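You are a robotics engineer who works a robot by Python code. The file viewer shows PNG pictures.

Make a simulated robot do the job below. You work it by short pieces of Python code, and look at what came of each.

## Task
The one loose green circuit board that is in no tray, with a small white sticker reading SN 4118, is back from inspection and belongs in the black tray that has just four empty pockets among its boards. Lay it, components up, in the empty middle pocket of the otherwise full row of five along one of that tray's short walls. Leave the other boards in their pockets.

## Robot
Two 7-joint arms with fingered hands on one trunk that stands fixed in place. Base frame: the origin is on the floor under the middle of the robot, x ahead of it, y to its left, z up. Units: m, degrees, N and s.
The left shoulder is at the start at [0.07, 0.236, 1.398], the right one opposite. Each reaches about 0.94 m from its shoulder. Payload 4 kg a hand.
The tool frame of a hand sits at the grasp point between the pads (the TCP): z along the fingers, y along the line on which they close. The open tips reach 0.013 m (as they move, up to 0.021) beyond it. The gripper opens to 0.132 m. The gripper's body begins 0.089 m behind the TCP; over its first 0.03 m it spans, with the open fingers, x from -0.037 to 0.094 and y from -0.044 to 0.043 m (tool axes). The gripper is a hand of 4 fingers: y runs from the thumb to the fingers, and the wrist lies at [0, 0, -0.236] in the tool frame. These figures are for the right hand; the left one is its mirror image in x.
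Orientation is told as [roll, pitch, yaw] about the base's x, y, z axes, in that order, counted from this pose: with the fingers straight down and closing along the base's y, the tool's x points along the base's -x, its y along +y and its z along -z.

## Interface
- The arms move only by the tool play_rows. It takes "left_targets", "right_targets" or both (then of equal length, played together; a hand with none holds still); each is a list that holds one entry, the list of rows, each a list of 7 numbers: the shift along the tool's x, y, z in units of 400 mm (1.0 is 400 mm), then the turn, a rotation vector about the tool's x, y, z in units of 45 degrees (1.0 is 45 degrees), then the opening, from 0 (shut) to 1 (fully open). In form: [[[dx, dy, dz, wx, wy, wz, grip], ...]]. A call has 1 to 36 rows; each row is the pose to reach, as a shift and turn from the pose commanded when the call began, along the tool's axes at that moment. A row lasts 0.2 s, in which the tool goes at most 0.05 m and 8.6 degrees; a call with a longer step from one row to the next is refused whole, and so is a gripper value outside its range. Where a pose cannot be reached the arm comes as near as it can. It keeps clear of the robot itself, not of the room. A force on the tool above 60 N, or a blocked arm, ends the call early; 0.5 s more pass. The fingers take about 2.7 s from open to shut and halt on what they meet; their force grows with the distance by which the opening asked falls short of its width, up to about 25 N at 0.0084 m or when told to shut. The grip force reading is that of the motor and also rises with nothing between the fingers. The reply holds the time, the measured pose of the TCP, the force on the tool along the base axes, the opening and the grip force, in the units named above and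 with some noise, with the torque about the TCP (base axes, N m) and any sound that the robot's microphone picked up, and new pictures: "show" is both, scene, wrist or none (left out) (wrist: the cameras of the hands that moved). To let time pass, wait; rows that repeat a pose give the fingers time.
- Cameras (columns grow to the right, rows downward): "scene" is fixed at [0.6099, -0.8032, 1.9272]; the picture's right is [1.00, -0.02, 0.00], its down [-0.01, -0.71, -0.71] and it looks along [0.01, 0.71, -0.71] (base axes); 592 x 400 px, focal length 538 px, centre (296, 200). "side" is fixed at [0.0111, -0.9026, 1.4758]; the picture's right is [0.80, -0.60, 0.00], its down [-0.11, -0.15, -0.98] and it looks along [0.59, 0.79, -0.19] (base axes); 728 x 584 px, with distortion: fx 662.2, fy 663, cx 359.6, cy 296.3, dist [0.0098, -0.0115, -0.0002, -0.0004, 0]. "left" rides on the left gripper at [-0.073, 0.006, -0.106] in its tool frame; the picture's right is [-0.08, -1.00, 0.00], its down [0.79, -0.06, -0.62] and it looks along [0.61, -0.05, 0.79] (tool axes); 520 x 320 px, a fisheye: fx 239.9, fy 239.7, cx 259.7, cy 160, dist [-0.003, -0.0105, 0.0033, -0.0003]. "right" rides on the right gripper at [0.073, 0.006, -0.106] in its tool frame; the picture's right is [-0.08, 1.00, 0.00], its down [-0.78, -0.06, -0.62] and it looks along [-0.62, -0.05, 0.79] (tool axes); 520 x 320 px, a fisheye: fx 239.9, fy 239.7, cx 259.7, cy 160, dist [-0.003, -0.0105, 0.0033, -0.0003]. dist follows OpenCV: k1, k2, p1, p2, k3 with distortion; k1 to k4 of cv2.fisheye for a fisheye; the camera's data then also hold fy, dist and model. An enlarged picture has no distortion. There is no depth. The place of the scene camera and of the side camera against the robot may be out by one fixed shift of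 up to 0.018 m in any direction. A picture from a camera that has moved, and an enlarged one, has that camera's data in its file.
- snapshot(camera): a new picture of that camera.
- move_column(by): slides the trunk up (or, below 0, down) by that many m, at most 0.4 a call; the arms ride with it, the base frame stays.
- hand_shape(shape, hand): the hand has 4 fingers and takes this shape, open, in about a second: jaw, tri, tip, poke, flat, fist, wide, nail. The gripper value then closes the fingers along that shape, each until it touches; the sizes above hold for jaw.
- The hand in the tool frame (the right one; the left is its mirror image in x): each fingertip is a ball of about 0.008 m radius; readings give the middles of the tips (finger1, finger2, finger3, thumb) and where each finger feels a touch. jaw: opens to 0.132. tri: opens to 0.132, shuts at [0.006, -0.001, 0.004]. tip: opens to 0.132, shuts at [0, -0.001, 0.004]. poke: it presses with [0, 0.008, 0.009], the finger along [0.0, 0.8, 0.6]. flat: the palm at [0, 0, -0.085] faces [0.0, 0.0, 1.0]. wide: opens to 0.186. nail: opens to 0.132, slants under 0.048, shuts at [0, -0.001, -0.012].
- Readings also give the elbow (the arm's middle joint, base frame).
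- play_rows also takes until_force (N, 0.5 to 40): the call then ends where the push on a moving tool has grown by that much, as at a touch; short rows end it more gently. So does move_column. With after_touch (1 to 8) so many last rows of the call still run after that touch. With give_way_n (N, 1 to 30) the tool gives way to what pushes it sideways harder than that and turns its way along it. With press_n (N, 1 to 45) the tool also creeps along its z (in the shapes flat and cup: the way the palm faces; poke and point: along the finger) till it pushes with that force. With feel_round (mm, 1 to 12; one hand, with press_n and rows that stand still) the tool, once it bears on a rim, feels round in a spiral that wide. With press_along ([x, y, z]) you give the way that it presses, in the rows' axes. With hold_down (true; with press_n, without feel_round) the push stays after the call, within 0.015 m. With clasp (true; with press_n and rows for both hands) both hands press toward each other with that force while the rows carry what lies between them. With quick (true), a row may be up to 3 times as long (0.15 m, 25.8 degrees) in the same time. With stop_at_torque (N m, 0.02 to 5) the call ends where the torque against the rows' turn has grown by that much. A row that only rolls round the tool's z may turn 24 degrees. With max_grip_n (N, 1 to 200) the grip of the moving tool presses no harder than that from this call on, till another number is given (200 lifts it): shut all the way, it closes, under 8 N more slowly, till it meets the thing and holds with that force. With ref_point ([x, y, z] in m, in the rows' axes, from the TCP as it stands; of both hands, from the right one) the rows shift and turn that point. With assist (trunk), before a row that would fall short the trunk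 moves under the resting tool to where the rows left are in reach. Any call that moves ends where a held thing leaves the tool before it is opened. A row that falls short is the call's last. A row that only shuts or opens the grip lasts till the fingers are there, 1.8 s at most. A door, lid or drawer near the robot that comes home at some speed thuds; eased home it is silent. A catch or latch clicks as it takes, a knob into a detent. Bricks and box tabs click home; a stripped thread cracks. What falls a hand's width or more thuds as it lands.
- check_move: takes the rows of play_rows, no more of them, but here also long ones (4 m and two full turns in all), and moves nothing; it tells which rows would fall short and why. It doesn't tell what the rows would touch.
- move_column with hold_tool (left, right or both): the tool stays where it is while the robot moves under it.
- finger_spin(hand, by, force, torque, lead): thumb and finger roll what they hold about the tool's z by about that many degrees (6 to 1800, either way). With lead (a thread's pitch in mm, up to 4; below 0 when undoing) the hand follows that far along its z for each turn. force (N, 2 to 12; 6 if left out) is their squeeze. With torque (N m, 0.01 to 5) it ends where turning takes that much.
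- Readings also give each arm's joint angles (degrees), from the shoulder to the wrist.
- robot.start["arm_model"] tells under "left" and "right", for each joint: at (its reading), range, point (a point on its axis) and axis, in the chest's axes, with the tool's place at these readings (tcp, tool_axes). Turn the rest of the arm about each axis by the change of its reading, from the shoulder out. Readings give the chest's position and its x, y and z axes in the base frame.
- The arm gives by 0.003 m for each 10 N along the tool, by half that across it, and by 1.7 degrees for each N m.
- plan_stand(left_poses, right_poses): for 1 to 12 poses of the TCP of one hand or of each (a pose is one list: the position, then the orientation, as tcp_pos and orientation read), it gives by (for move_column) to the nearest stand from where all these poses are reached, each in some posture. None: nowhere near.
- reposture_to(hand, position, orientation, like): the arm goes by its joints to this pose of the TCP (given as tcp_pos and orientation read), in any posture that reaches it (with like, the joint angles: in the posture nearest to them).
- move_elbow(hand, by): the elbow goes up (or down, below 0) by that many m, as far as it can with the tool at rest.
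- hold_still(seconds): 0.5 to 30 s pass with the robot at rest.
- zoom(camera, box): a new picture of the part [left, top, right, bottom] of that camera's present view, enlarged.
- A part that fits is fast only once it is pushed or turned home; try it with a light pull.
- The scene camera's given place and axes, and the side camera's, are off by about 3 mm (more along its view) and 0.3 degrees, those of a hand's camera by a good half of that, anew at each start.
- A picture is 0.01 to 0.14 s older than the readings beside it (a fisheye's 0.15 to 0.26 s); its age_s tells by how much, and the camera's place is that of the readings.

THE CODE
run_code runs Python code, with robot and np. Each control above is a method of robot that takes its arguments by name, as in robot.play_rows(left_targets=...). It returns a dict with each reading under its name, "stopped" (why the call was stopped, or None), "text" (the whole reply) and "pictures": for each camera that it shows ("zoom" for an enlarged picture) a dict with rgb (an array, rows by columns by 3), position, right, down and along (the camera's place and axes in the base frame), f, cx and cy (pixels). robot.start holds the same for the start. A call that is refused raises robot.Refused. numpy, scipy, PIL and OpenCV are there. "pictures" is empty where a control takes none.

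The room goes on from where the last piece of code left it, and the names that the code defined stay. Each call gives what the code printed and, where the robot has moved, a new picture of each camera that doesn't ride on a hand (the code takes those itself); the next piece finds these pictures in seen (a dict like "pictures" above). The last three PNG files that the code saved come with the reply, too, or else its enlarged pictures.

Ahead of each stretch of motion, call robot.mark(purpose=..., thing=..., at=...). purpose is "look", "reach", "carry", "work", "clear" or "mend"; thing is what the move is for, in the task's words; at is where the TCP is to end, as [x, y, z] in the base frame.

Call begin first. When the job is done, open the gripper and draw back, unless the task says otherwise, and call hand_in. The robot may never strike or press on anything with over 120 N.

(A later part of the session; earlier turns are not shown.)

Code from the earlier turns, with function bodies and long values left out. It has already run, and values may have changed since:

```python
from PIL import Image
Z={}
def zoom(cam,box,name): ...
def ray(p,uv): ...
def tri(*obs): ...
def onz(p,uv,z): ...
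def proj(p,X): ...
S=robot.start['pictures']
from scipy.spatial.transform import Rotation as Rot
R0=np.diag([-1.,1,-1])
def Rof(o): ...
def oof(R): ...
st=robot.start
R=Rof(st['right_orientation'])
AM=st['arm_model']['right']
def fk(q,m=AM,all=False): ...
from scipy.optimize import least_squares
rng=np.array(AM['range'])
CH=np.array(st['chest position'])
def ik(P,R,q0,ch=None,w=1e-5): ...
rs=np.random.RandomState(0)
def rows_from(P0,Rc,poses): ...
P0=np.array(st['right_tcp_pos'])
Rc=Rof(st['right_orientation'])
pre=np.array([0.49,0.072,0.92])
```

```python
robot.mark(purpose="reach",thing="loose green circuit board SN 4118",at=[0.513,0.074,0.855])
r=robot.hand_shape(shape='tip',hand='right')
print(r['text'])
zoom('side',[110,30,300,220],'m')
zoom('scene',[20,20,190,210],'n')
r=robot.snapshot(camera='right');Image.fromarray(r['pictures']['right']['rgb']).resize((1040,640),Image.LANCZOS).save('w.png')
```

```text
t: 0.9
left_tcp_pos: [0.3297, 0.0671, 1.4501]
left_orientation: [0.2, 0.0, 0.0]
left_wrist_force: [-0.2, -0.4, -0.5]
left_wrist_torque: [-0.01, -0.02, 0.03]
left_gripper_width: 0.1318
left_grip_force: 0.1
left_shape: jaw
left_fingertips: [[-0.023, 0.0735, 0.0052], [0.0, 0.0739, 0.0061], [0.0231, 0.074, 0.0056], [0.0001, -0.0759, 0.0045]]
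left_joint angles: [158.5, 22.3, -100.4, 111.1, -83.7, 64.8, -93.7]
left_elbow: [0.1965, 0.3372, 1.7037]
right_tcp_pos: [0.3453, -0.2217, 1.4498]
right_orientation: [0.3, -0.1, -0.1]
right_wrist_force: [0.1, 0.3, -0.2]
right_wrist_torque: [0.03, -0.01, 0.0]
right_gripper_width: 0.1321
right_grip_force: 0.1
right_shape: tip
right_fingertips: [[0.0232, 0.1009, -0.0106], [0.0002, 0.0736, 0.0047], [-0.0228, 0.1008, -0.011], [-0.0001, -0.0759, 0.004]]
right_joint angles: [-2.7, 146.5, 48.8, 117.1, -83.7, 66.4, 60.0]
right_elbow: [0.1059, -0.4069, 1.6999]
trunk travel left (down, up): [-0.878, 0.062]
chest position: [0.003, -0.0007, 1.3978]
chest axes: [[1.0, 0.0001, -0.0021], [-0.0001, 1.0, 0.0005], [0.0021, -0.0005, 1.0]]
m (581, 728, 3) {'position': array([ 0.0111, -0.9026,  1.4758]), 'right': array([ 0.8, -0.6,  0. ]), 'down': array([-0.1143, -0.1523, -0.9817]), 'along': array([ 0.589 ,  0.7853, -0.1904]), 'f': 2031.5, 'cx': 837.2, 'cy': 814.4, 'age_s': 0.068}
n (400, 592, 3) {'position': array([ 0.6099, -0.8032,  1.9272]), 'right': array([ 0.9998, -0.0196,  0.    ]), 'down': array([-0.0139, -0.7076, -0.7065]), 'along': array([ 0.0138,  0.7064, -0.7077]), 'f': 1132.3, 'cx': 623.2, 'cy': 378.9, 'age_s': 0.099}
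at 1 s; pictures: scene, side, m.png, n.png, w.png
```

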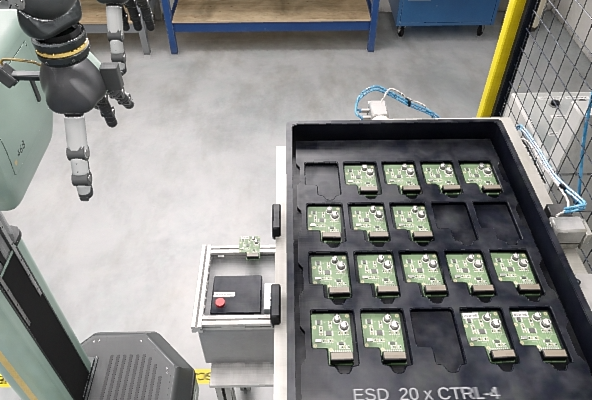

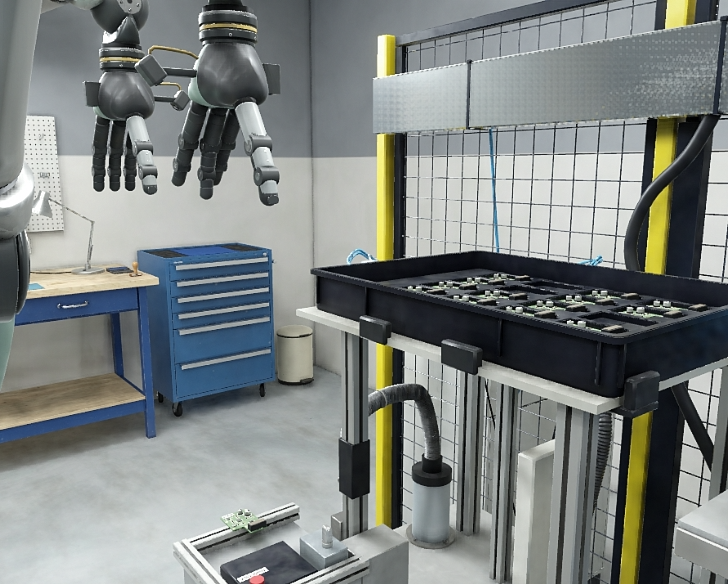

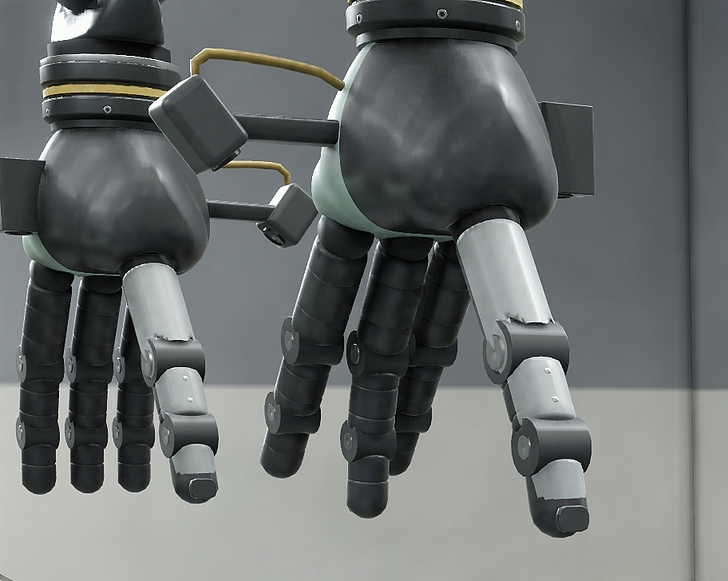

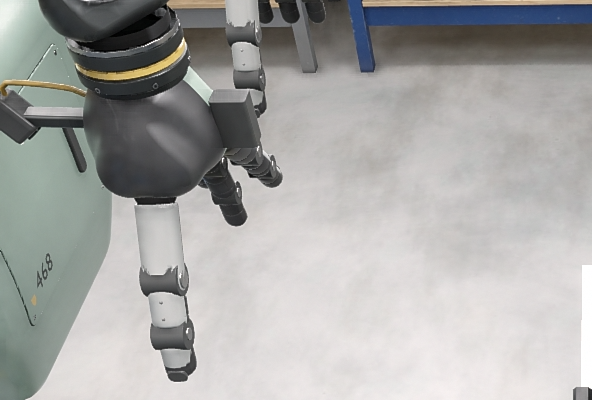

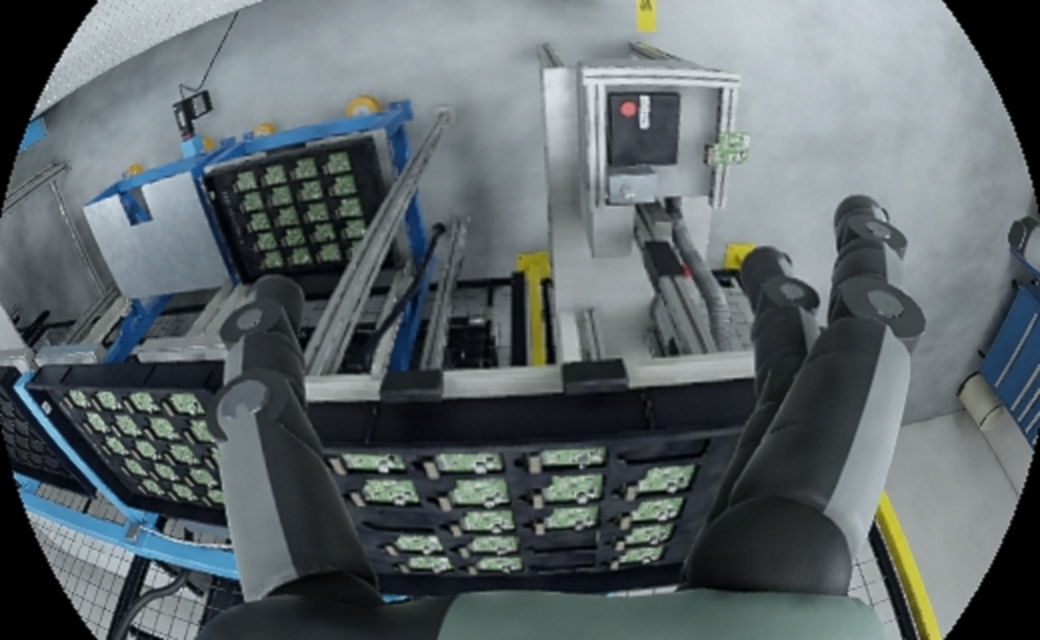

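```python
def RR(th,rho,yaw=0):
    return Rot.from_euler('z',yaw,degrees=True).as_matrix()@Rot.from_euler('x',rho,degrees=True).as_matrix()@Rot.from_euler('y',-th,degrees=True).as_matrix()@R0
for th in (33,34,35,36,37,38,40):
    Rr=RR(th,5.5)
    tips=[Rr@np.array(t) for t in ([0.0232,0.1009,-0.0106],[0,0.012,0.005],[0,-0.014,0.004])]
    res=[]
    for P in ([0.817,-0.448,1.282],[0.817,-0.448,1.32]):
        for q0 in ([101,27,-79,15,-69,-5,-15],[72,12,10,50,0,-85,-110]):
            q,e=ik(np.array(P),Rr,np.array(q0,float),w=1e-6);res.append((q.round(0),round(e,4)))
    o=oof(Rr)
    ps=robot.plan_stand(right_poses=[[0.817,-0.448,1.282,*o],[0.817,-0.448,1.32,*o]])['text']
    print(th,o,ps,np.array(tips).round(4).tolist());print('   ',res)
q0=np.array(st['right_joint angles'])
Rg=RR(36,5.5)
pre=np.array([0.47,0.074,0.92])
for like in ([51,6,-95,82,-45,-69,48],[35,10,-83,86,-2,-76,-5],[65,0,-110,80,-55,-58,70]):
    q,e=ik(pre,Rg,np.array(like,float));print(q.round(0),e)
    for s in np.linspace(0,1,11):
        P,Rr,pts,_=fk(q0+(q-q0)*s,all=True)
        print('   ',round(s,1),(P+CH).round(2),'wrist',(pts[5]+CH).round(2),'elbow',(pts[3]+CH).round(2))
zoom('right',[90,55,210,145],'o')
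zoom('right',[0,165,130,275],'p')
```

```text
33 [  6.5495 -32.8289  -3.5617] by: 0.0 [[-0.0252, 0.1008, 0.0059], [0.0027, 0.0123, -0.003], [0.0022, -0.0136, -0.0047]]
    [(array([ 106.,   25., -111.,   16.,  -67.,   26.,    1.]), np.float64(0.0)), (array([  72.,   12.,   21.,   51.,    0.,  -93., -112.]), np.float64(0.0)), (array([ 111.,   23., -129.,   17.,  -61.,   41.,   10.]), np.float64(0.0)), (array([  76.,   13.,   20.,   48.,    1.,  -95., -111.]), np.float64(0.0))]
34 [  6.625  -33.8223  -3.699 ] by: 0.0 [[-0.0252, 0.1008, 0.0055], [0.0028, 0.0123, -0.003], [0.0022, -0.0136, -0.0046]]
    [(array([105.,  26., -98.,  14., -70.,  15.,  -6.]), np.float64(0.0)), (array([  71.,   12.,   22.,   52.,    0.,  -93., -112.]), np.float64(0.0)), (array([ 110.,   24., -121.,   17.,  -65.,   34.,    6.]), np.float64(0.0)), (array([  75.,   13.,   20.,   50.,    1.,  -94., -111.]), np.float64(0.0))]
35 [  6.7042 -34.8155  -3.8395] by: 0.0 [[-0.0251, 0.1009, 0.0051], [0.0029, 0.0123, -0.0029], [0.0023, -0.0136, -0.0046]]
    [(array([102.,  29., -76.,  15., -72.,  -3., -14.]), np.float64(0.0)), (array([  70.,   12.,   23.,   54.,    0.,  -92., -112.]), np.float64(0.0)), (array([ 110.,   26., -111.,   16.,  -68.,   26.,    1.]), np.float64(0.0)), (array([  75.,   12.,   21.,   51.,    1.,  -94., -111.]), np.float64(0.0))]
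36 [  6.7874 -35.8086  -3.9834] by: 0.0 [[-0.025, 0.1009, 0.0046], [0.0029, 0.0123, -0.0029], [0.0024, -0.0136, -0.0046]]
    [(array([100.,  34., -74.,  25., -72.,  -5., -10.]), np.float64(0.0)), (array([  69.,   11.,   23.,   55.,    1.,  -92., -113.]), np.float64(0.0)), (array([108.,  26., -97.,  14., -71.,  15.,  -6.]), np.float64(0.0)), (array([  74.,   12.,   22.,   53.,    0.,  -94., -111.]), np.float64(0.0))]
37 [  6.8748 -36.8015  -4.131 ] by: 0.0 [[-0.0249, 0.101, 0.0042], [0.003, 0.0123, -0.0028], [0.0024, -0.0136, -0.0045]]
    [(array([ 97.,  36., -66.,  29., -72., -11., -11.]), np.float64(0.0)), (array([  69.,   11.,   24.,   57.,    1.,  -92., -113.]), np.float64(0.0)), (array([105.,  30., -76.,  16., -74.,  -4., -13.]), np.float64(0.0)), (array([  73.,   12.,   22.,   54.,    0.,  -94., -112.]), np.float64(0.0))]
38 [  6.9666 -37.7942  -4.2825] by: 0.0 [[-0.0248, 0.101, 0.0038], [0.0031, 0.0123, -0.0028], [0.0025, -0.0136, -0.0045]]
    [(array([ 98.,  38., -72.,  34., -70.,  -7.,  -6.]), np.float64(0.0)), (array([  68.,   10.,   25.,   58.,   -0.,  -91., -113.]), np.float64(0.0)), (array([103.,  34., -74.,  25., -73.,  -6., -10.]), np.float64(0.0)), (array([  72.,   11.,   23.,   56.,    1.,  -93., -112.]), np.float64(0.0))]
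40 [  7.1643 -39.779   -4.5981] by: 0.0 [[-0.0246, 0.1011, 0.0029], [0.0032, 0.0123, -0.0027], [0.0026, -0.0136, -0.0044]]
    [(array([ 96.,  41., -71.,  41., -68.,  -8.,  -3.]), np.float64(0.0)), (array([  66.,    9.,   26.,   61.,   -1.,  -90., -113.]), np.float64(0.0)), (array([101.,  38., -72.,  35., -72.,  -8.,  -6.]), np.float64(0.0)), (array([  70.,   10.,   24.,   59.,   -1.,  -92., -112.]), np.float64(0.0))]
[ 40.  11. -77. 100. -57. -81.  48.] 3.27848602690226e-06
    0.0 [ 0.34 -0.22  1.45] wrist [ 0.34 -0.22  1.69] elbow [ 0.1  -0.41  1.7 ]
    0.1 [ 0.4  -0.31  1.44] wrist [ 0.36 -0.34  1.67] elbow [ 0.09 -0.48  1.65]
    0.2 [ 0.45 -0.39  1.39] wrist [ 0.37 -0.43  1.61] elbow [ 0.08 -0.53  1.58]
    0.3 [ 0.48 -0.45  1.3 ] wrist [ 0.38 -0.49  1.52] elbow [ 0.08 -0.57  1.5 ]
    0.4 [ 0.51 -0.47  1.2 ] wrist [ 0.4  -0.51  1.41] elbow [ 0.1  -0.58  1.42]
    0.5 [ 0.53 -0.44  1.09] wrist [ 0.42 -0.48  1.3 ] elbow [ 0.12 -0.57  1.34]
    0.6 [ 0.54 -0.37  1.  ] wrist [ 0.44 -0.41  1.21] elbow [ 0.16 -0.55  1.26]
    0.7 [ 0.54 -0.27  0.93] wrist [ 0.45 -0.3   1.15] elbow [ 0.2 -0.5  1.2]
    0.8 [ 0.53 -0.15  0.89] wrist [ 0.43 -0.18  1.11] elbow [ 0.24 -0.43  1.16]
    0.9 [ 0.5  -0.03  0.89] wrist [ 0.39 -0.05  1.1 ] elbow [ 0.27 -0.36  1.14]
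    1.0 [0.47 0.07 0.92] wrist [0.33 0.06 1.11] elbow [ 0.3  -0.27  1.14]
[ 33.  15. -81. 104.  -1. -84.  -5.] 5.897066891599982e-07
    0.0 [ 0.34 -0.22  1.45] wrist [ 0.34 -0.22  1.69] elbow [ 0.1  -0.41  1.7 ]
    0.1 [ 0.42 -0.29  1.43] wrist [ 0.37 -0.33  1.66] elbow [ 0.09 -0.47  1.65]
    0.2 [ 0.48 -0.36  1.39] wrist [ 0.38 -0.42  1.6 ] elbow [ 0.08 -0.53  1.59]
    0.3 [ 0.53 -0.41  1.33] wrist [ 0.4  -0.48  1.51] elbow [ 0.09 -0.57  1.51]
    0.4 [ 0.58 -0.43  1.24] wrist [ 0.42 -0.49  1.41] elbow [ 0.1  -0.58  1.43]
    0.5 [ 0.61 -0.41  1.15] wrist [ 0.44 -0.47  1.3 ] elbow [ 0.12 -0.58  1.35]
    0.6 [ 0.63 -0.35  1.06] wrist [ 0.45 -0.4   1.21] elbow [ 0.14 -0.55  1.27]
    0.7 [ 0.62 -0.26  0.99] wrist [ 0.45 -0.3   1.14] elbow [ 0.17 -0.51  1.21]
    0.8 [ 0.6  -0.14  0.94] wrist [ 0.44 -0.18  1.11] elbow [ 0.21 -0.45  1.16]
    0.9 [ 0.54 -0.03  0.91] wrist [ 0.4  -0.05  1.1 ] elbow [ 0.24 -0.38  1.13]
    1.0 [0.47 0.07 0.92] wrist [0.33 0.06 1.11] elbow [ 0.26 -0.3   1.11]
[  63.    4. -101.   97.  -75.  -64.   91.] 3.1779471060477643e-06
    0.0 [ 0.34 -0.22  1.45] wrist [ 0.34 -0.22  1.69] elbow [ 0.1  -0.41  1.7 ]
    0.1 [ 0.39 -0.32  1.44] wrist [ 0.35 -0.35  1.67] elbow [ 0.08 -0.48  1.65]
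    0.2 [ 0.42 -0.41  1.38] wrist [ 0.36 -0.45  1.6 ] elbow [ 0.07 -0.54  1.57]
    0.3 [ 0.45 -0.45  1.29] wrist [ 0.37 -0.51  1.5 ] elbow [ 0.08 -0.57  1.49]
    0.4 [ 0.47 -0.45  1.17] wrist [ 0.4  -0.52  1.39] elbow [ 0.1  -0.58  1.4 ]
    0.5 [ 0.48 -0.39  1.07] wrist [ 0.43 -0.46  1.29] elbow [ 0.15 -0.57  1.32]
    0.6 [ 0.49 -0.3   0.98] wrist [ 0.46 -0.37  1.21] elbow [ 0.2  -0.53  1.26]
    0.7 [ 0.49 -0.19  0.93] wrist [ 0.46 -0.24  1.16] elbow [ 0.26 -0.47  1.22]
    0.8 [ 0.48 -0.09  0.9 ] wrist [ 0.44 -0.12  1.13] elbow [ 0.31 -0.4   1.21]
    0.9 [ 0.47 -0.    0.9 ] wrist [ 0.39 -0.02  1.12] elbow [ 0.36 -0.31  1.21]
    1.0 [0.47 0.07 0.92] wrist [0.33 0.06 1.11] elbow [ 0.38 -0.23  1.24]
o (520, 520, 3) {'position': array([ 0.2732, -0.218 ,  1.5559]), 'right': array([0.0761, 0.9971, 0.0054]), 'down': array([ 0.784 , -0.0632,  0.6175]), 'along': array([ 0.6161, -0.0428, -0.7865]), 'f': 709.9, 'cx': 669.3, 'cy': 489.7, 'age_s': 0.202}
p (520, 520, 3) {'position': array([ 0.2732, -0.218 ,  1.5559]), 'right': array([0.0761, 0.9971, 0.0054]), 'down': array([ 0.784 , -0.0632,  0.6175]), 'along': array([ 0.6161, -0.0428, -0.7865]), 'f': 245.1, 'cx': 525.5, 'cy': -5.8, 'age_s': 0.202}
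at 1 s; pictures: scene, side, o.png, p.png
```

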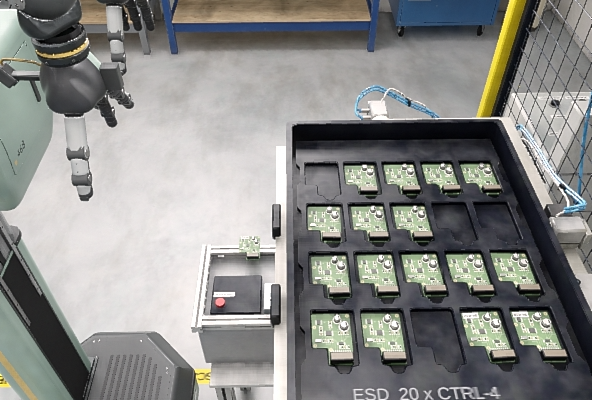

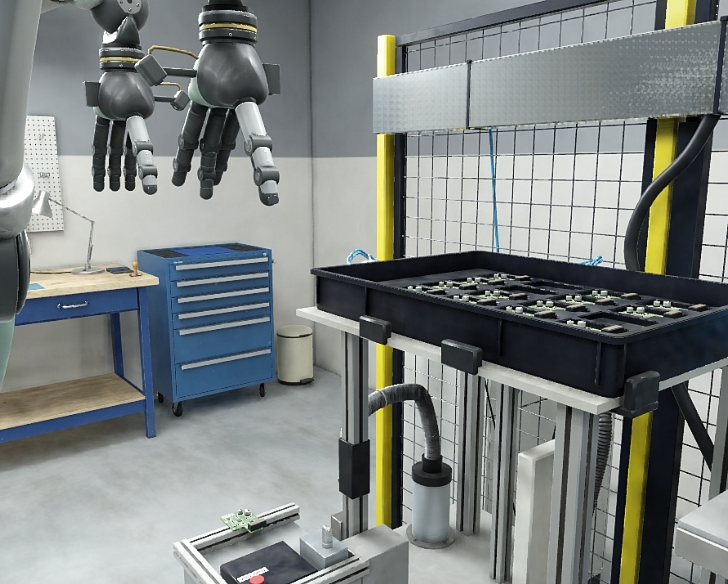

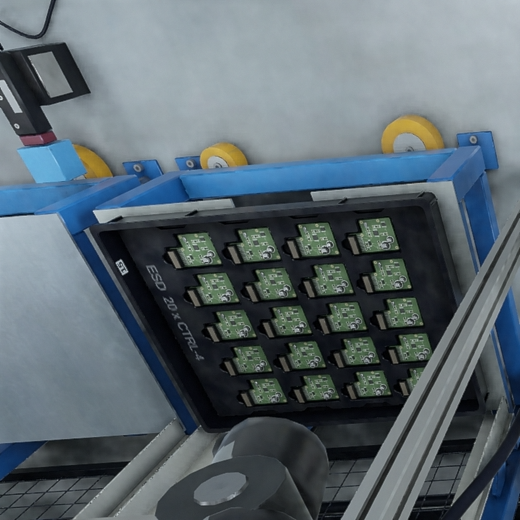

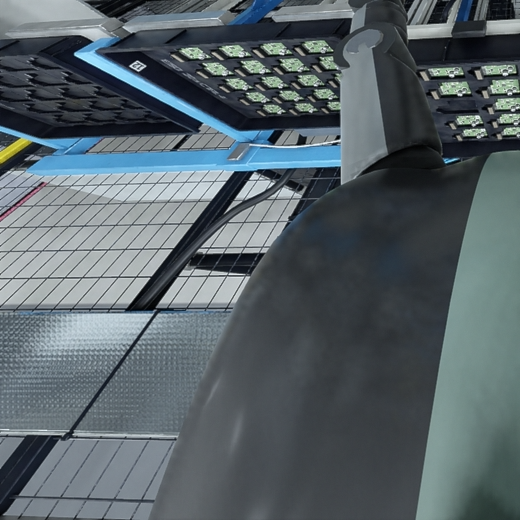

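```python
cur=r0=robot.start
Pc=np.array([0.3453,-0.2215,1.45]);Rc=Rof([0.3,-0.1,0])
Rg=RR(37,5.5)
pre=np.array([0.485,0.076,0.91])
from scipy.spatial.transform import Slerp
def slerp(A,B,s): return A@Rot.from_rotvec(Rot.from_matrix(A.T@B).as_rotvec()*s).as_matrix()
carry=[([0.512,0.075,0.857],Rg,0.1),([0.505,0.07,0.92],Rg,0.1),([0.48,-0.08,1.08],Rg,0.1),([0.48,-0.22,1.25],Rg,0.1),([0.51,-0.31,1.36],Rg,0.1),([0.62,-0.38,1.38],Rg,0.1),([0.75,-0.43,1.35],Rg,0.1),([0.817,-0.447,1.31],Rg,0.1),([0.817,-0.447,1.28],Rg,0.1)]
for like in ([51,6,-95,82,-45,-69,48],[63,4,-101,97,-75,-64,91]):
    q,e=ik(pre,Rg,np.array(like,float))
    poses=[]
    for s in np.linspace(0,1,21)[1:]:
        P,Rr=fk(q0+(q-q0)*s);P=P+CH;P[0]=min(P[0],0.49)
        poses.append((P,Rr,0.2))
    r=robot.check_move(right_targets=[rows_from(Pc,Rc,poses+carry)])
    print(like,r['text'])
for via in ([0.42,-0.45,1.25],[0.40,-0.55,1.25],[0.3,-0.6,1.25],[0.45,-0.35,1.25]):
    from scipy.interpolate import CubicSpline
    cs=CubicSpline([0,0.4,0.75,1],[Pc,via,[0.46,-0.22,1.0],pre])
    poses=[(cs(s),slerp(Rc,Rg,s),0.2) for s in np.linspace(0,1,21)[1:]]
    r=robot.check_move(right_targets=[rows_from(Pc,Rc,poses+carry)])
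    print(via,r['text'])
```

```text
[51, 6, -95, 82, -45, -69, 48] right hand would fall short: row 24 (row 24: joint 4, 5 at its end (1 is at the shoulder); short by 0.078 m and 0.0 degrees; another posture of the arm reaches the last pose; with assist the robot looks for a place from which the rows are in reach)
right fingertips at the last pose, as now bent (base frame): [[0.791, -0.346, 1.286], [0.819, -0.373, 1.284], [0.828, -0.349, 1.313], [0.818, -0.522, 1.271]]
[63, 4, -101, 97, -75, -64, 91] right hand would fall short: row 24 (row 24: joint 4, 5 at its end (1 is at the shoulder); short by 0.078 m and 0.0 degrees; another posture of the arm reaches the last pose; with assist the robot looks for a place from which the rows are in reach)
right fingertips at the last pose, as now bent (base frame): [[0.791, -0.346, 1.286], [0.819, -0.373, 1.284], [0.828, -0.349, 1.313], [0.818, -0.522, 1.271]]
[0.42, -0.45, 1.25] right hand would fall short: row 16, 17, 18, 19, 20, 21, 22, 23, 24, 25 (row 16: joint 1, 2 at its end (1 is at the shoulder); short by 0.041 m and 1.0 degrees; another posture of the arm reaches the last pose; with assist the robot looks for a place from which the rows are in reach)
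right fingertips at the last pose, as now bent (base frame): [[0.791, -0.346, 1.286], [0.819, -0.373, 1.284], [0.828, -0.349, 1.313], [0.818, -0.522, 1.271]]
[0.4, -0.55, 1.25] right hand would fall short: row 24 (row 24: joint 4, 5 at its end (1 is at the shoulder); short by 0.078 m and 0.0 degrees; another posture of the arm reaches the last pose; with assist the robot looks for a place from which the rows are in reach)
right fingertips at the last pose, as now bent (base frame): [[0.791, -0.346, 1.286], [0.819, -0.373, 1.284], [0.828, -0.349, 1.313], [0.818, -0.522, 1.271]]
[0.3, -0.6, 1.25] right hand would fall short: row 24 (row 24: joint 4, 5 at its end (1 is at the shoulder); short by 0.078 m and 0.0 degrees; another posture of the arm reaches the last pose; with assist the robot looks for a place from which the rows are in reach)
right fingertips at the last pose, as now bent (base frame): [[0.791, -0.346, 1.286], [0.819, -0.373, 1.284], [0.828, -0.349, 1.313], [0.818, -0.522, 1.271]]
[0.45, -0.35, 1.25] right hand would fall short: row 16, 17, 18, 19, 20, 21, 22, 23, 24, 25 (row 16: joint 1, 2 at its end (1 is at the shoulder); short by 0.031 m and 1.0 degrees; another posture of the arm reaches the last pose; with assist the robot looks for a place from which the rows are in reach)
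right fingertips at the last pose, as now bent (base frame): [[0.791, -0.346, 1.286], [0.819, -0.373, 1.284], [0.828, -0.349, 1.313], [0.818, -0.522, 1.271]]
at 1 s; pictures: scene, side
```

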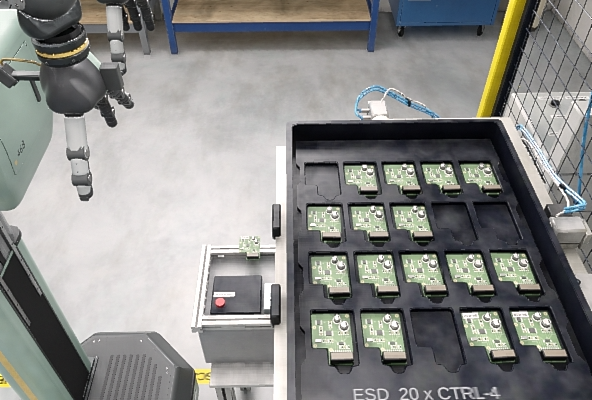

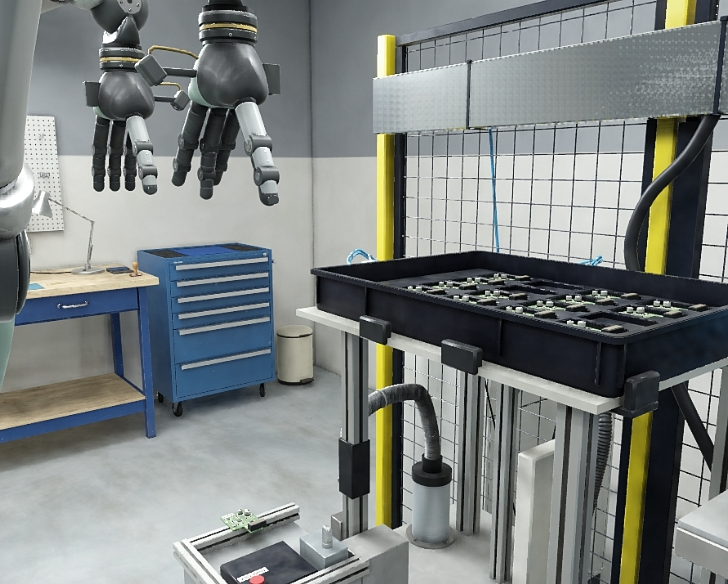

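```python
def path(pts,n=None,vmax=0.045,ease=(3,4)):
    pts=np.array(pts,float)
    t=np.r_[0,np.cumsum(np.linalg.norm(np.diff(pts,axis=0),axis=1))]
    cs=CubicSpline(t,pts,bc_type='natural')
    tt=np.linspace(0,t[-1],2000);X=cs(tt)
    L=np.r_[0,np.cumsum(np.linalg.norm(np.diff(X,axis=0),axis=1))]
    for n in range(1,200):
        w=np.array([min(1,(i+1)/(ease[0]+1),(n-i)/(ease[1]+1)) for i in range(n)])
        if L[-1]/w.sum()*w.max()<=vmax: break
    s=np.cumsum(w)/w.sum()
    return [np.array([np.interp(x*L[-1],L,X[:,k]) for k in range(3)]) for x in s],s
pre=np.array([0.508,0.075,0.90])
carry=[([0.512,0.075,0.857],Rg,0.1),([0.505,0.07,0.92],Rg,0.1),([0.50,-0.15,1.02],Rg,0.1),([0.50,-0.36,1.15],Rg,0.1),([0.50,-0.45,1.26],Rg,0.1),([0.53,-0.46,1.35],Rg,0.1),([0.64,-0.455,1.37],Rg,0.1),([0.75,-0.45,1.35],Rg,0.1),([0.817,-0.447,1.31],Rg,0.1),([0.817,-0.447,1.28],Rg,0.1)]
for vy in (-0.42,-0.45,-0.48,-0.51,-0.54):
  for vx in (0.42,0.47):
    X,s=path([Pc,[vx,vy,1.27],[0.49,vy+0.16,1.04],[0.495,-0.03,0.95],pre],vmax=0.06)
    poses=[(x,slerp(Rc,Rg,min(1,si/0.8)),0.2) for x,si in zip(X,s)]
    r=robot.check_move(right_targets=[rows_from(Pc,Rc,poses+carry)])
    print(vy,vx,len(X),np.array(X).max(0),r['text'].split('\n')[0][:200])
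```

```text
-0.42 0.42 20 [0.508  0.075  1.4431] right hand would fall short: row 14, 15, 16, 17, 18, 19, 20, 21, 22, 23 (row 14: joint 1, 2 at its end (1 is at the shoulder); short by 0.058 m and 2.0 degrees; another posture of the arm reaches the 
-0.42 0.47 20 [0.508  0.075  1.4439] right hand would fall short: row 14, 15, 16, 17, 18, 19, 20, 21, 22, 23 (row 14: joint 1, 2 at its end (1 is at the shoulder); short by 0.056 m and 2.0 degrees; another posture of the arm reaches the 
-0.45 0.42 21 [0.508 0.075 1.444] right hand would fall short: row 14, 15, 16, 17, 18, 19, 20, 21, 22, 23, 24 (row 14: joint 1, 2 at its end (1 is at the shoulder); short by 0.006 m and 0.0 degrees; another posture of the arm reaches 
-0.45 0.47 21 [0.508  0.075  1.4447] right hand would fall short: row 14, 15, 16, 17, 18, 19, 20, 21, 22, 23, 24 (row 14: joint 1, 2 at its end (1 is at the shoulder); short by 0.003 m and 0.0 degrees; another posture of the arm reaches 
-0.48 0.42 22 [0.508  0.075  1.4449] every row is in reach
-0.48 0.47 22 [0.508  0.075  1.4454] right hand would fall short: row 15, 16, 17, 18, 19, 20, 21, 22, 23, 24, 25 (row 15: joint 1, 2 at its end (1 is at the shoulder); short by 0.009 m and 0.0 degrees; another posture of the arm reaches 
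-0.51 0.42 23 [0.508  0.075  1.4456] every row is in reach
-0.51 0.47 23 [0.508 0.075 1.446] right hand would fall short: row 16, 17, 18, 19, 20, 21, 22, 23, 24, 25, 26 (row 16: joint 1, 2 at its end (1 is at the shoulder); short by 0.015 m and 1.0 degrees; another posture of the arm reaches 
-0.54 0.42 24 [0.508  0.075  1.4462] every row is in reach
-0.54 0.47 24 [0.508  0.075  1.4466] right hand would fall short: row 17, 18, 19, 20, 21, 22, 23, 24, 25, 26, 27 (row 17: joint 1, 2 at its end (1 is at the shoulder); short by 0.019 m and 1.0 degrees; another posture of the arm reaches
at 1 s; pictures: scene, side
```

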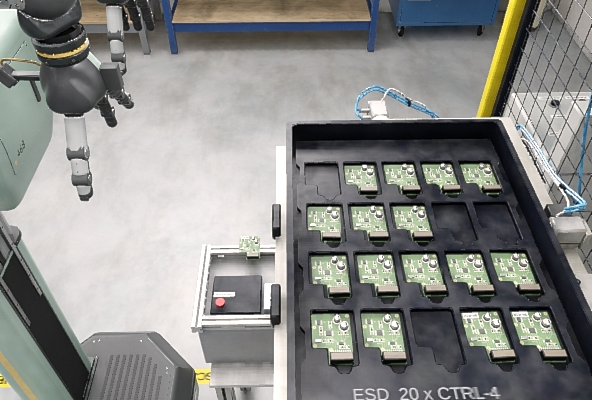

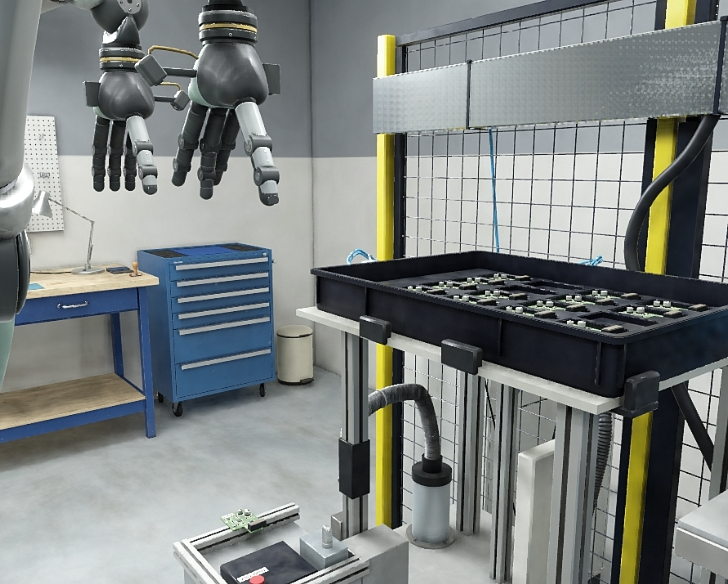

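```python
CMD={'P':Pc.copy(),'R':Rc.copy()}
LAST={}
def brief(r):
    for k in ('t','stopped','right_tcp_pos','right_orientation','right_wrist_force','right_wrist_torque','right_gripper_width','right_grip_force','right_fingertips','right_joint angles','chest position'):
        print(k,r.get(k))
    for l in r['text'].split('\n'):
        if not l.startswith(('left_','right_tcp','right_ori','right_wrist','right_grip','right_fingertips','right_joint','right_shape','chest','t:','trunk')): print('  >',l)
def play(poses,**kw):
    rows=rows_from(CMD['P'],CMD['R'],poses)
    r=robot.play_rows(right_targets=[rows],**kw)
    if r['stopped'] is None:
        CMD['P']=np.array(poses[-1][0],float);CMD['R']=poses[-1][1]
    else:
        CMD['P']=np.array(r['right_tcp_pos']);CMD['R']=Rof(r['right_orientation'])
    LAST['r']=r;brief(r);return r
def mk(vx,vy):
    X,s=path([Pc,[vx,vy,1.27],[0.48,vy+0.16,1.04],[0.495,-0.03,0.95],pre],vmax=0.047,ease=(2,4))
    return [(x,slerp(Rc,Rg,min(1,si/0.8)),max(0.2,1-0.8*si/0.7)) for x,si in zip(X,s)]
ok=True
for vx,vy in ((0.41,-0.5),(0.42,-0.49),(0.40,-0.51)):
    poses=mk(vx,vy)
    t=robot.check_move(right_targets=[rows_from(Pc,Rc,poses)])['text'].split('\n')[0]
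    print(len(poses),t);ok&=('every row' in t)
if ok:
    robot.mark(purpose="reach",thing="loose green circuit board SN 4118",at=[0.511,0.075,0.857])
    r=play(mk(0.41,-0.5),show='wrist')
    Image.fromarray(r['pictures']['right']['rgb']).resize((1040,640),Image.LANCZOS).save('w.png')
    zoom('side',[190,440,320,560],'s1');zoom('scene',[200,190,300,280],'c1')
```

```text
27 right hand would fall short: row 19, 20, 21, 22, 23, 24, 25, 26, 27 (row 19: joint 1, 2 at its end (1 is at the shoulder); short by 0.027 m and 1.0 degrees; another posture of the arm reaches the last pose; with assist the robot looks for a place from which the rows are in reach)
26 right hand would fall short: row 18, 19, 20, 21, 22, 23, 24, 25, 26 (row 18: joint 1, 2 at its end (1 is at the shoulder); short by 0.019 m and 1.0 degrees; another posture of the arm reaches the last pose; with assist the robot looks for a place from which the rows are in reach)
27 every row is in reach
at 1 s; pictures: scene, side
```

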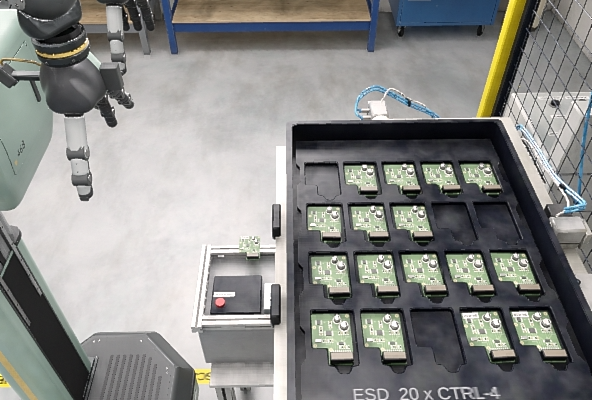

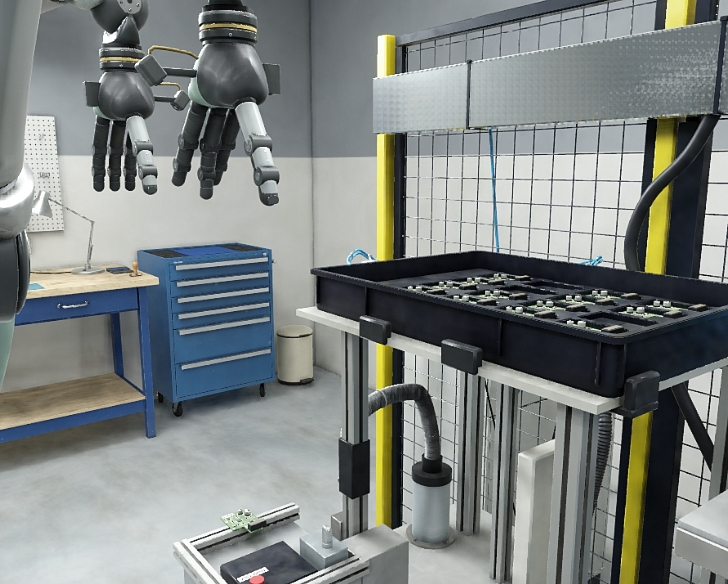

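```python
for vy in (-0.45,-0.48,-0.51,-0.54):
    out=[]
    for vx in (0.30,0.33,0.36,0.38,0.40,0.42):
        poses=mk(vx,vy)
        t=robot.check_move(right_targets=[rows_from(Pc,Rc,poses)])['text'].split('\n')[0]
        out.append('ok' if 'every row' in t else t[t.find('(row'):t.find('(row')+22])
    print(vy,out)
```

```text
-0.45 ['ok', 'ok', '(row 17: joint 1, 2 at', '(row 17: joint 1, 2 at', '(row 17: joint 1, 2 at', '(row 17: joint 1, 2 at']
-0.48 ['ok', 'ok', 'ok', 'ok', '(row 18: joint 1, 2 at', '(row 18: joint 1, 2 at']
-0.51 ['ok', 'ok', 'ok', 'ok', 'ok', '(row 19: joint 1, 2 at']
-0.54 ['ok', 'ok', 'ok', 'ok', 'ok', 'ok']
at 1 s; pictures: scene, side
```

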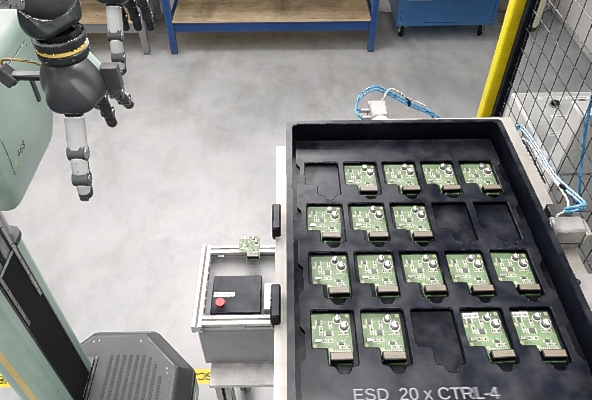

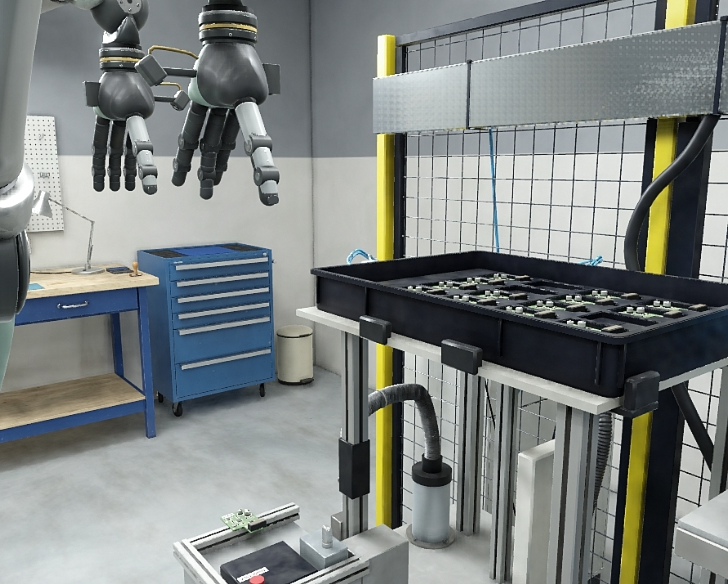

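```python
poses=mk(0.35,-0.49)
t=robot.check_move(right_targets=[rows_from(Pc,Rc,poses)])['text'].split('\n')[0];print(t)
print(np.array([p[0] for p in poses]).round(3).tolist())
if 'every row' in t:
    robot.mark(purpose="reach",thing="loose green circuit board SN 4118",at=[0.511,0.075,0.857])
    r=play(poses,show='wrist')
    Image.fromarray(r['pictures']['right']['rgb']).resize((1040,640),Image.LANCZOS).save('w.png')
    zoom('side',[190,440,320,560],'s1');zoom('scene',[200,190,300,280],'c1')
```

```text
every row is in reach
[[0.344, -0.236, 1.444], [0.341, -0.264, 1.433], [0.337, -0.305, 1.416], [0.333, -0.347, 1.397], [0.331, -0.387, 1.376], [0.331, -0.426, 1.352], [0.334, -0.46, 1.323], [0.344, -0.485, 1.286], [0.361, -0.492, 1.245], [0.382, -0.484, 1.205], [0.403, -0.466, 1.169], [0.423, -0.443, 1.135], [0.442, -0.415, 1.104], [0.459, -0.384, 1.076], [0.474, -0.349, 1.051], [0.485, -0.31, 1.03], [0.492, -0.269, 1.013], [0.495, -0.225, 1.0], [0.496, -0.181, 0.989], [0.495, -0.137, 0.979], [0.494, -0.092, 0.969], [0.494, -0.048, 0.956], [0.497, -0.006, 0.94], [0.501, 0.027, 0.925], [0.504, 0.051, 0.913], [0.507, 0.067, 0.904], [0.508, 0.075, 0.9]]
t 7.4
stopped None
right_tcp_pos [0.508, 0.0736, 0.901]
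right_orientation [6.9, -36.8, -4.3]
right_wrist_force [-0.1, 0.1, 0.1]
right_wrist_torque [-0.03, 0.0, 0.0]
right_gripper_width 0.0248
right_grip_force 0.1
right_fingertips [[0.0227, 0.103, -0.0123], [-0.0002, 0.0206, 0.0066], [-0.0231, 0.1001, -0.0089], [0.0007, -0.0225, 0.0045]]
right_joint angles [44.5, 12.7, -83.6, 94.6, -38.2, -75.3, 35.1]
chest position [0.0034, 0.001, 1.3991]
  > right_elbow: [0.3133, -0.2812, 1.1534]
  > right joints allow a turn about the tool's z of: [240.0, -290.0]
s1 (581, 728, 3) {'position': array([ 0.0111, -0.9026,  1.4758]), 'right': array([ 0.8, -0.6,  0. ]), 'down': array([-0.1143, -0.1523, -0.9817]), 'along': array([ 0.589 ,  0.7853, -0.1904]), 'f': 3214.5, 'cx': 870.8, 'cy': -696.0, 'age_s': 0.104}
c1 (400, 592, 3) {'position': array([ 0.6099, -0.8032,  1.9272]), 'right': array([ 0.9998, -0.0196,  0.    ]), 'down': array([-0.0139, -0.7076, -0.7065]), 'along': array([ 0.0138,  0.7064, -0.7077]), 'f': 2390.4, 'cx': 500.4, 'cy': 44.4, 'age_s': 0.068}
at 7 s; pictures: scene, side, w.png, s1.png, c1.png
```

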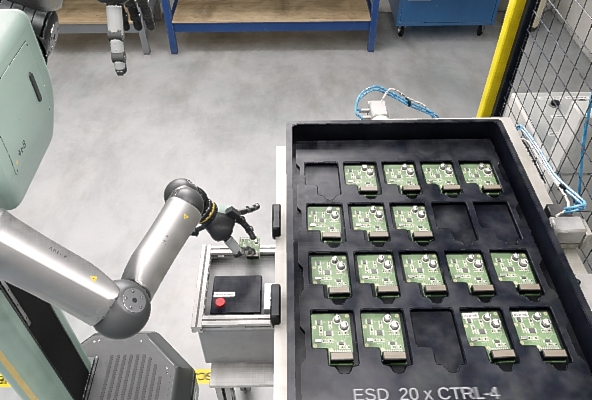

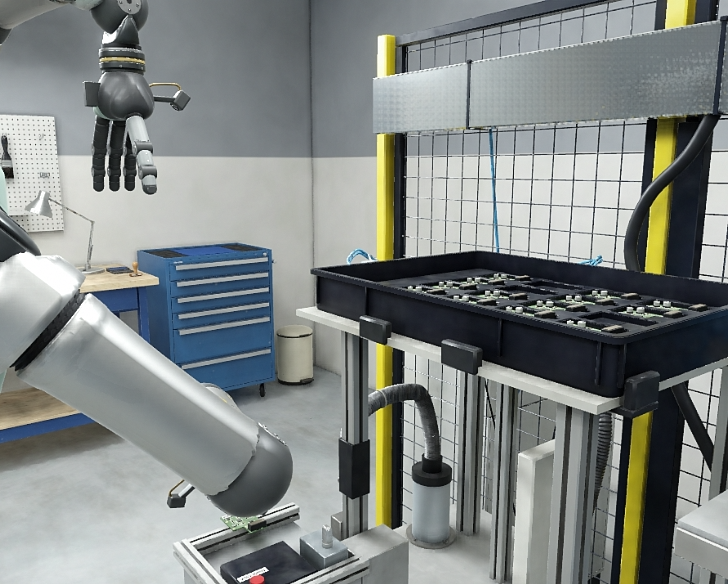

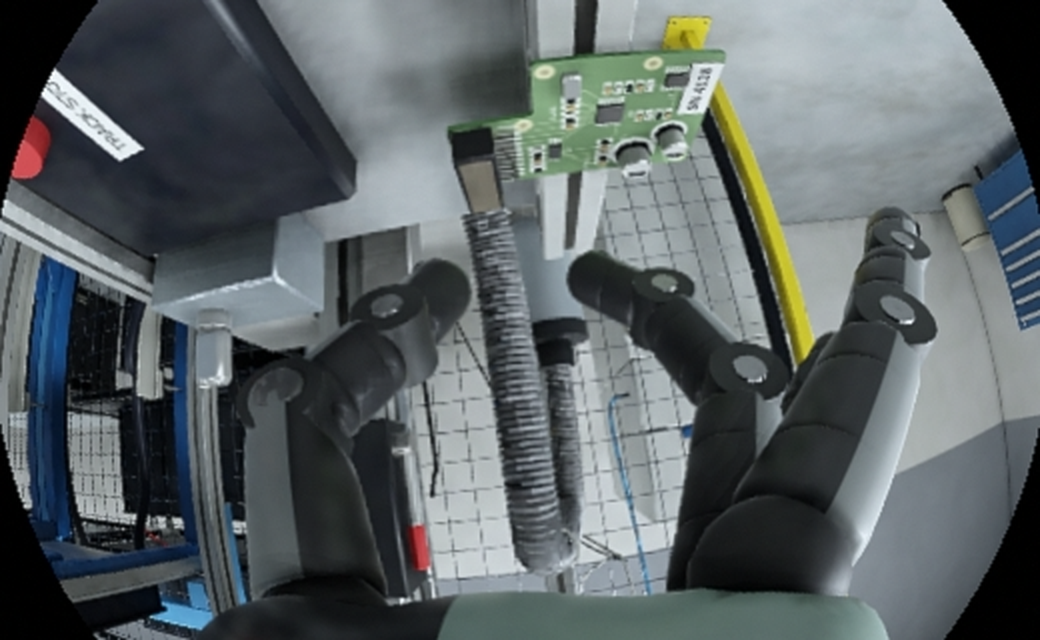

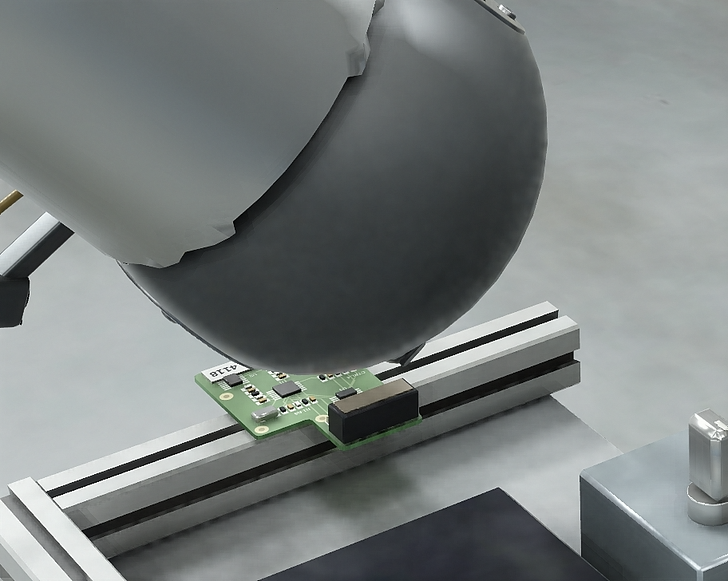

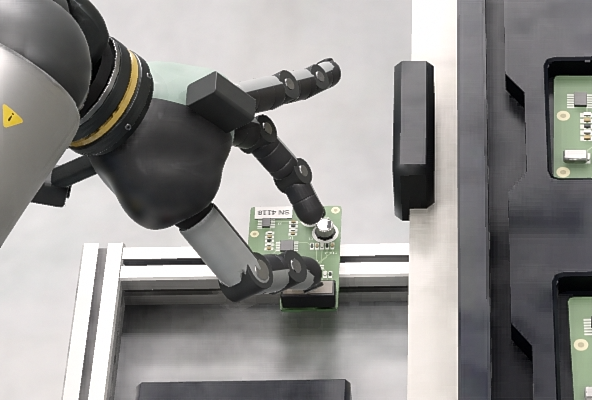

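```python
zoom('right',[215,10,375,120],'w1')
zoom('right',[150,90,370,200],'w2')
zoom('right',[215,50,285,115],'w3')
```

```text
w1 (520, 520, 3) {'position': array([0.3872, 0.0764, 0.9422]), 'right': array([0.0643, 0.9877, 0.1426]), 'down': array([ 0.2559, -0.1544,  0.9543]), 'along': array([ 0.9646, -0.0249, -0.2626]), 'f': 620.4, 'cx': 135.9, 'cy': 562.4, 'age_s': 0.204}
w2 (520, 520, 3) {'position': array([0.3872, 0.0764, 0.9422]), 'right': array([0.0643, 0.9877, 0.1426]), 'down': array([ 0.2559, -0.1544,  0.9543]), 'along': array([ 0.9646, -0.0249, -0.2626]), 'f': 508.9, 'cx': 259.0, 'cy': 296.4, 'age_s': 0.204}
w3 (520, 520, 3) {'position': array([0.3872, 0.0764, 0.9422]), 'right': array([0.0643, 0.9877, 0.1426]), 'down': array([ 0.2559, -0.1544,  0.9543]), 'along': array([ 0.9646, -0.0249, -0.2626]), 'f': 1636.0, 'cx': 332.8, 'cy': 825.5, 'age_s': 0.204}
at 7 s; pictures: w1.png, w2.png, w3.png
```

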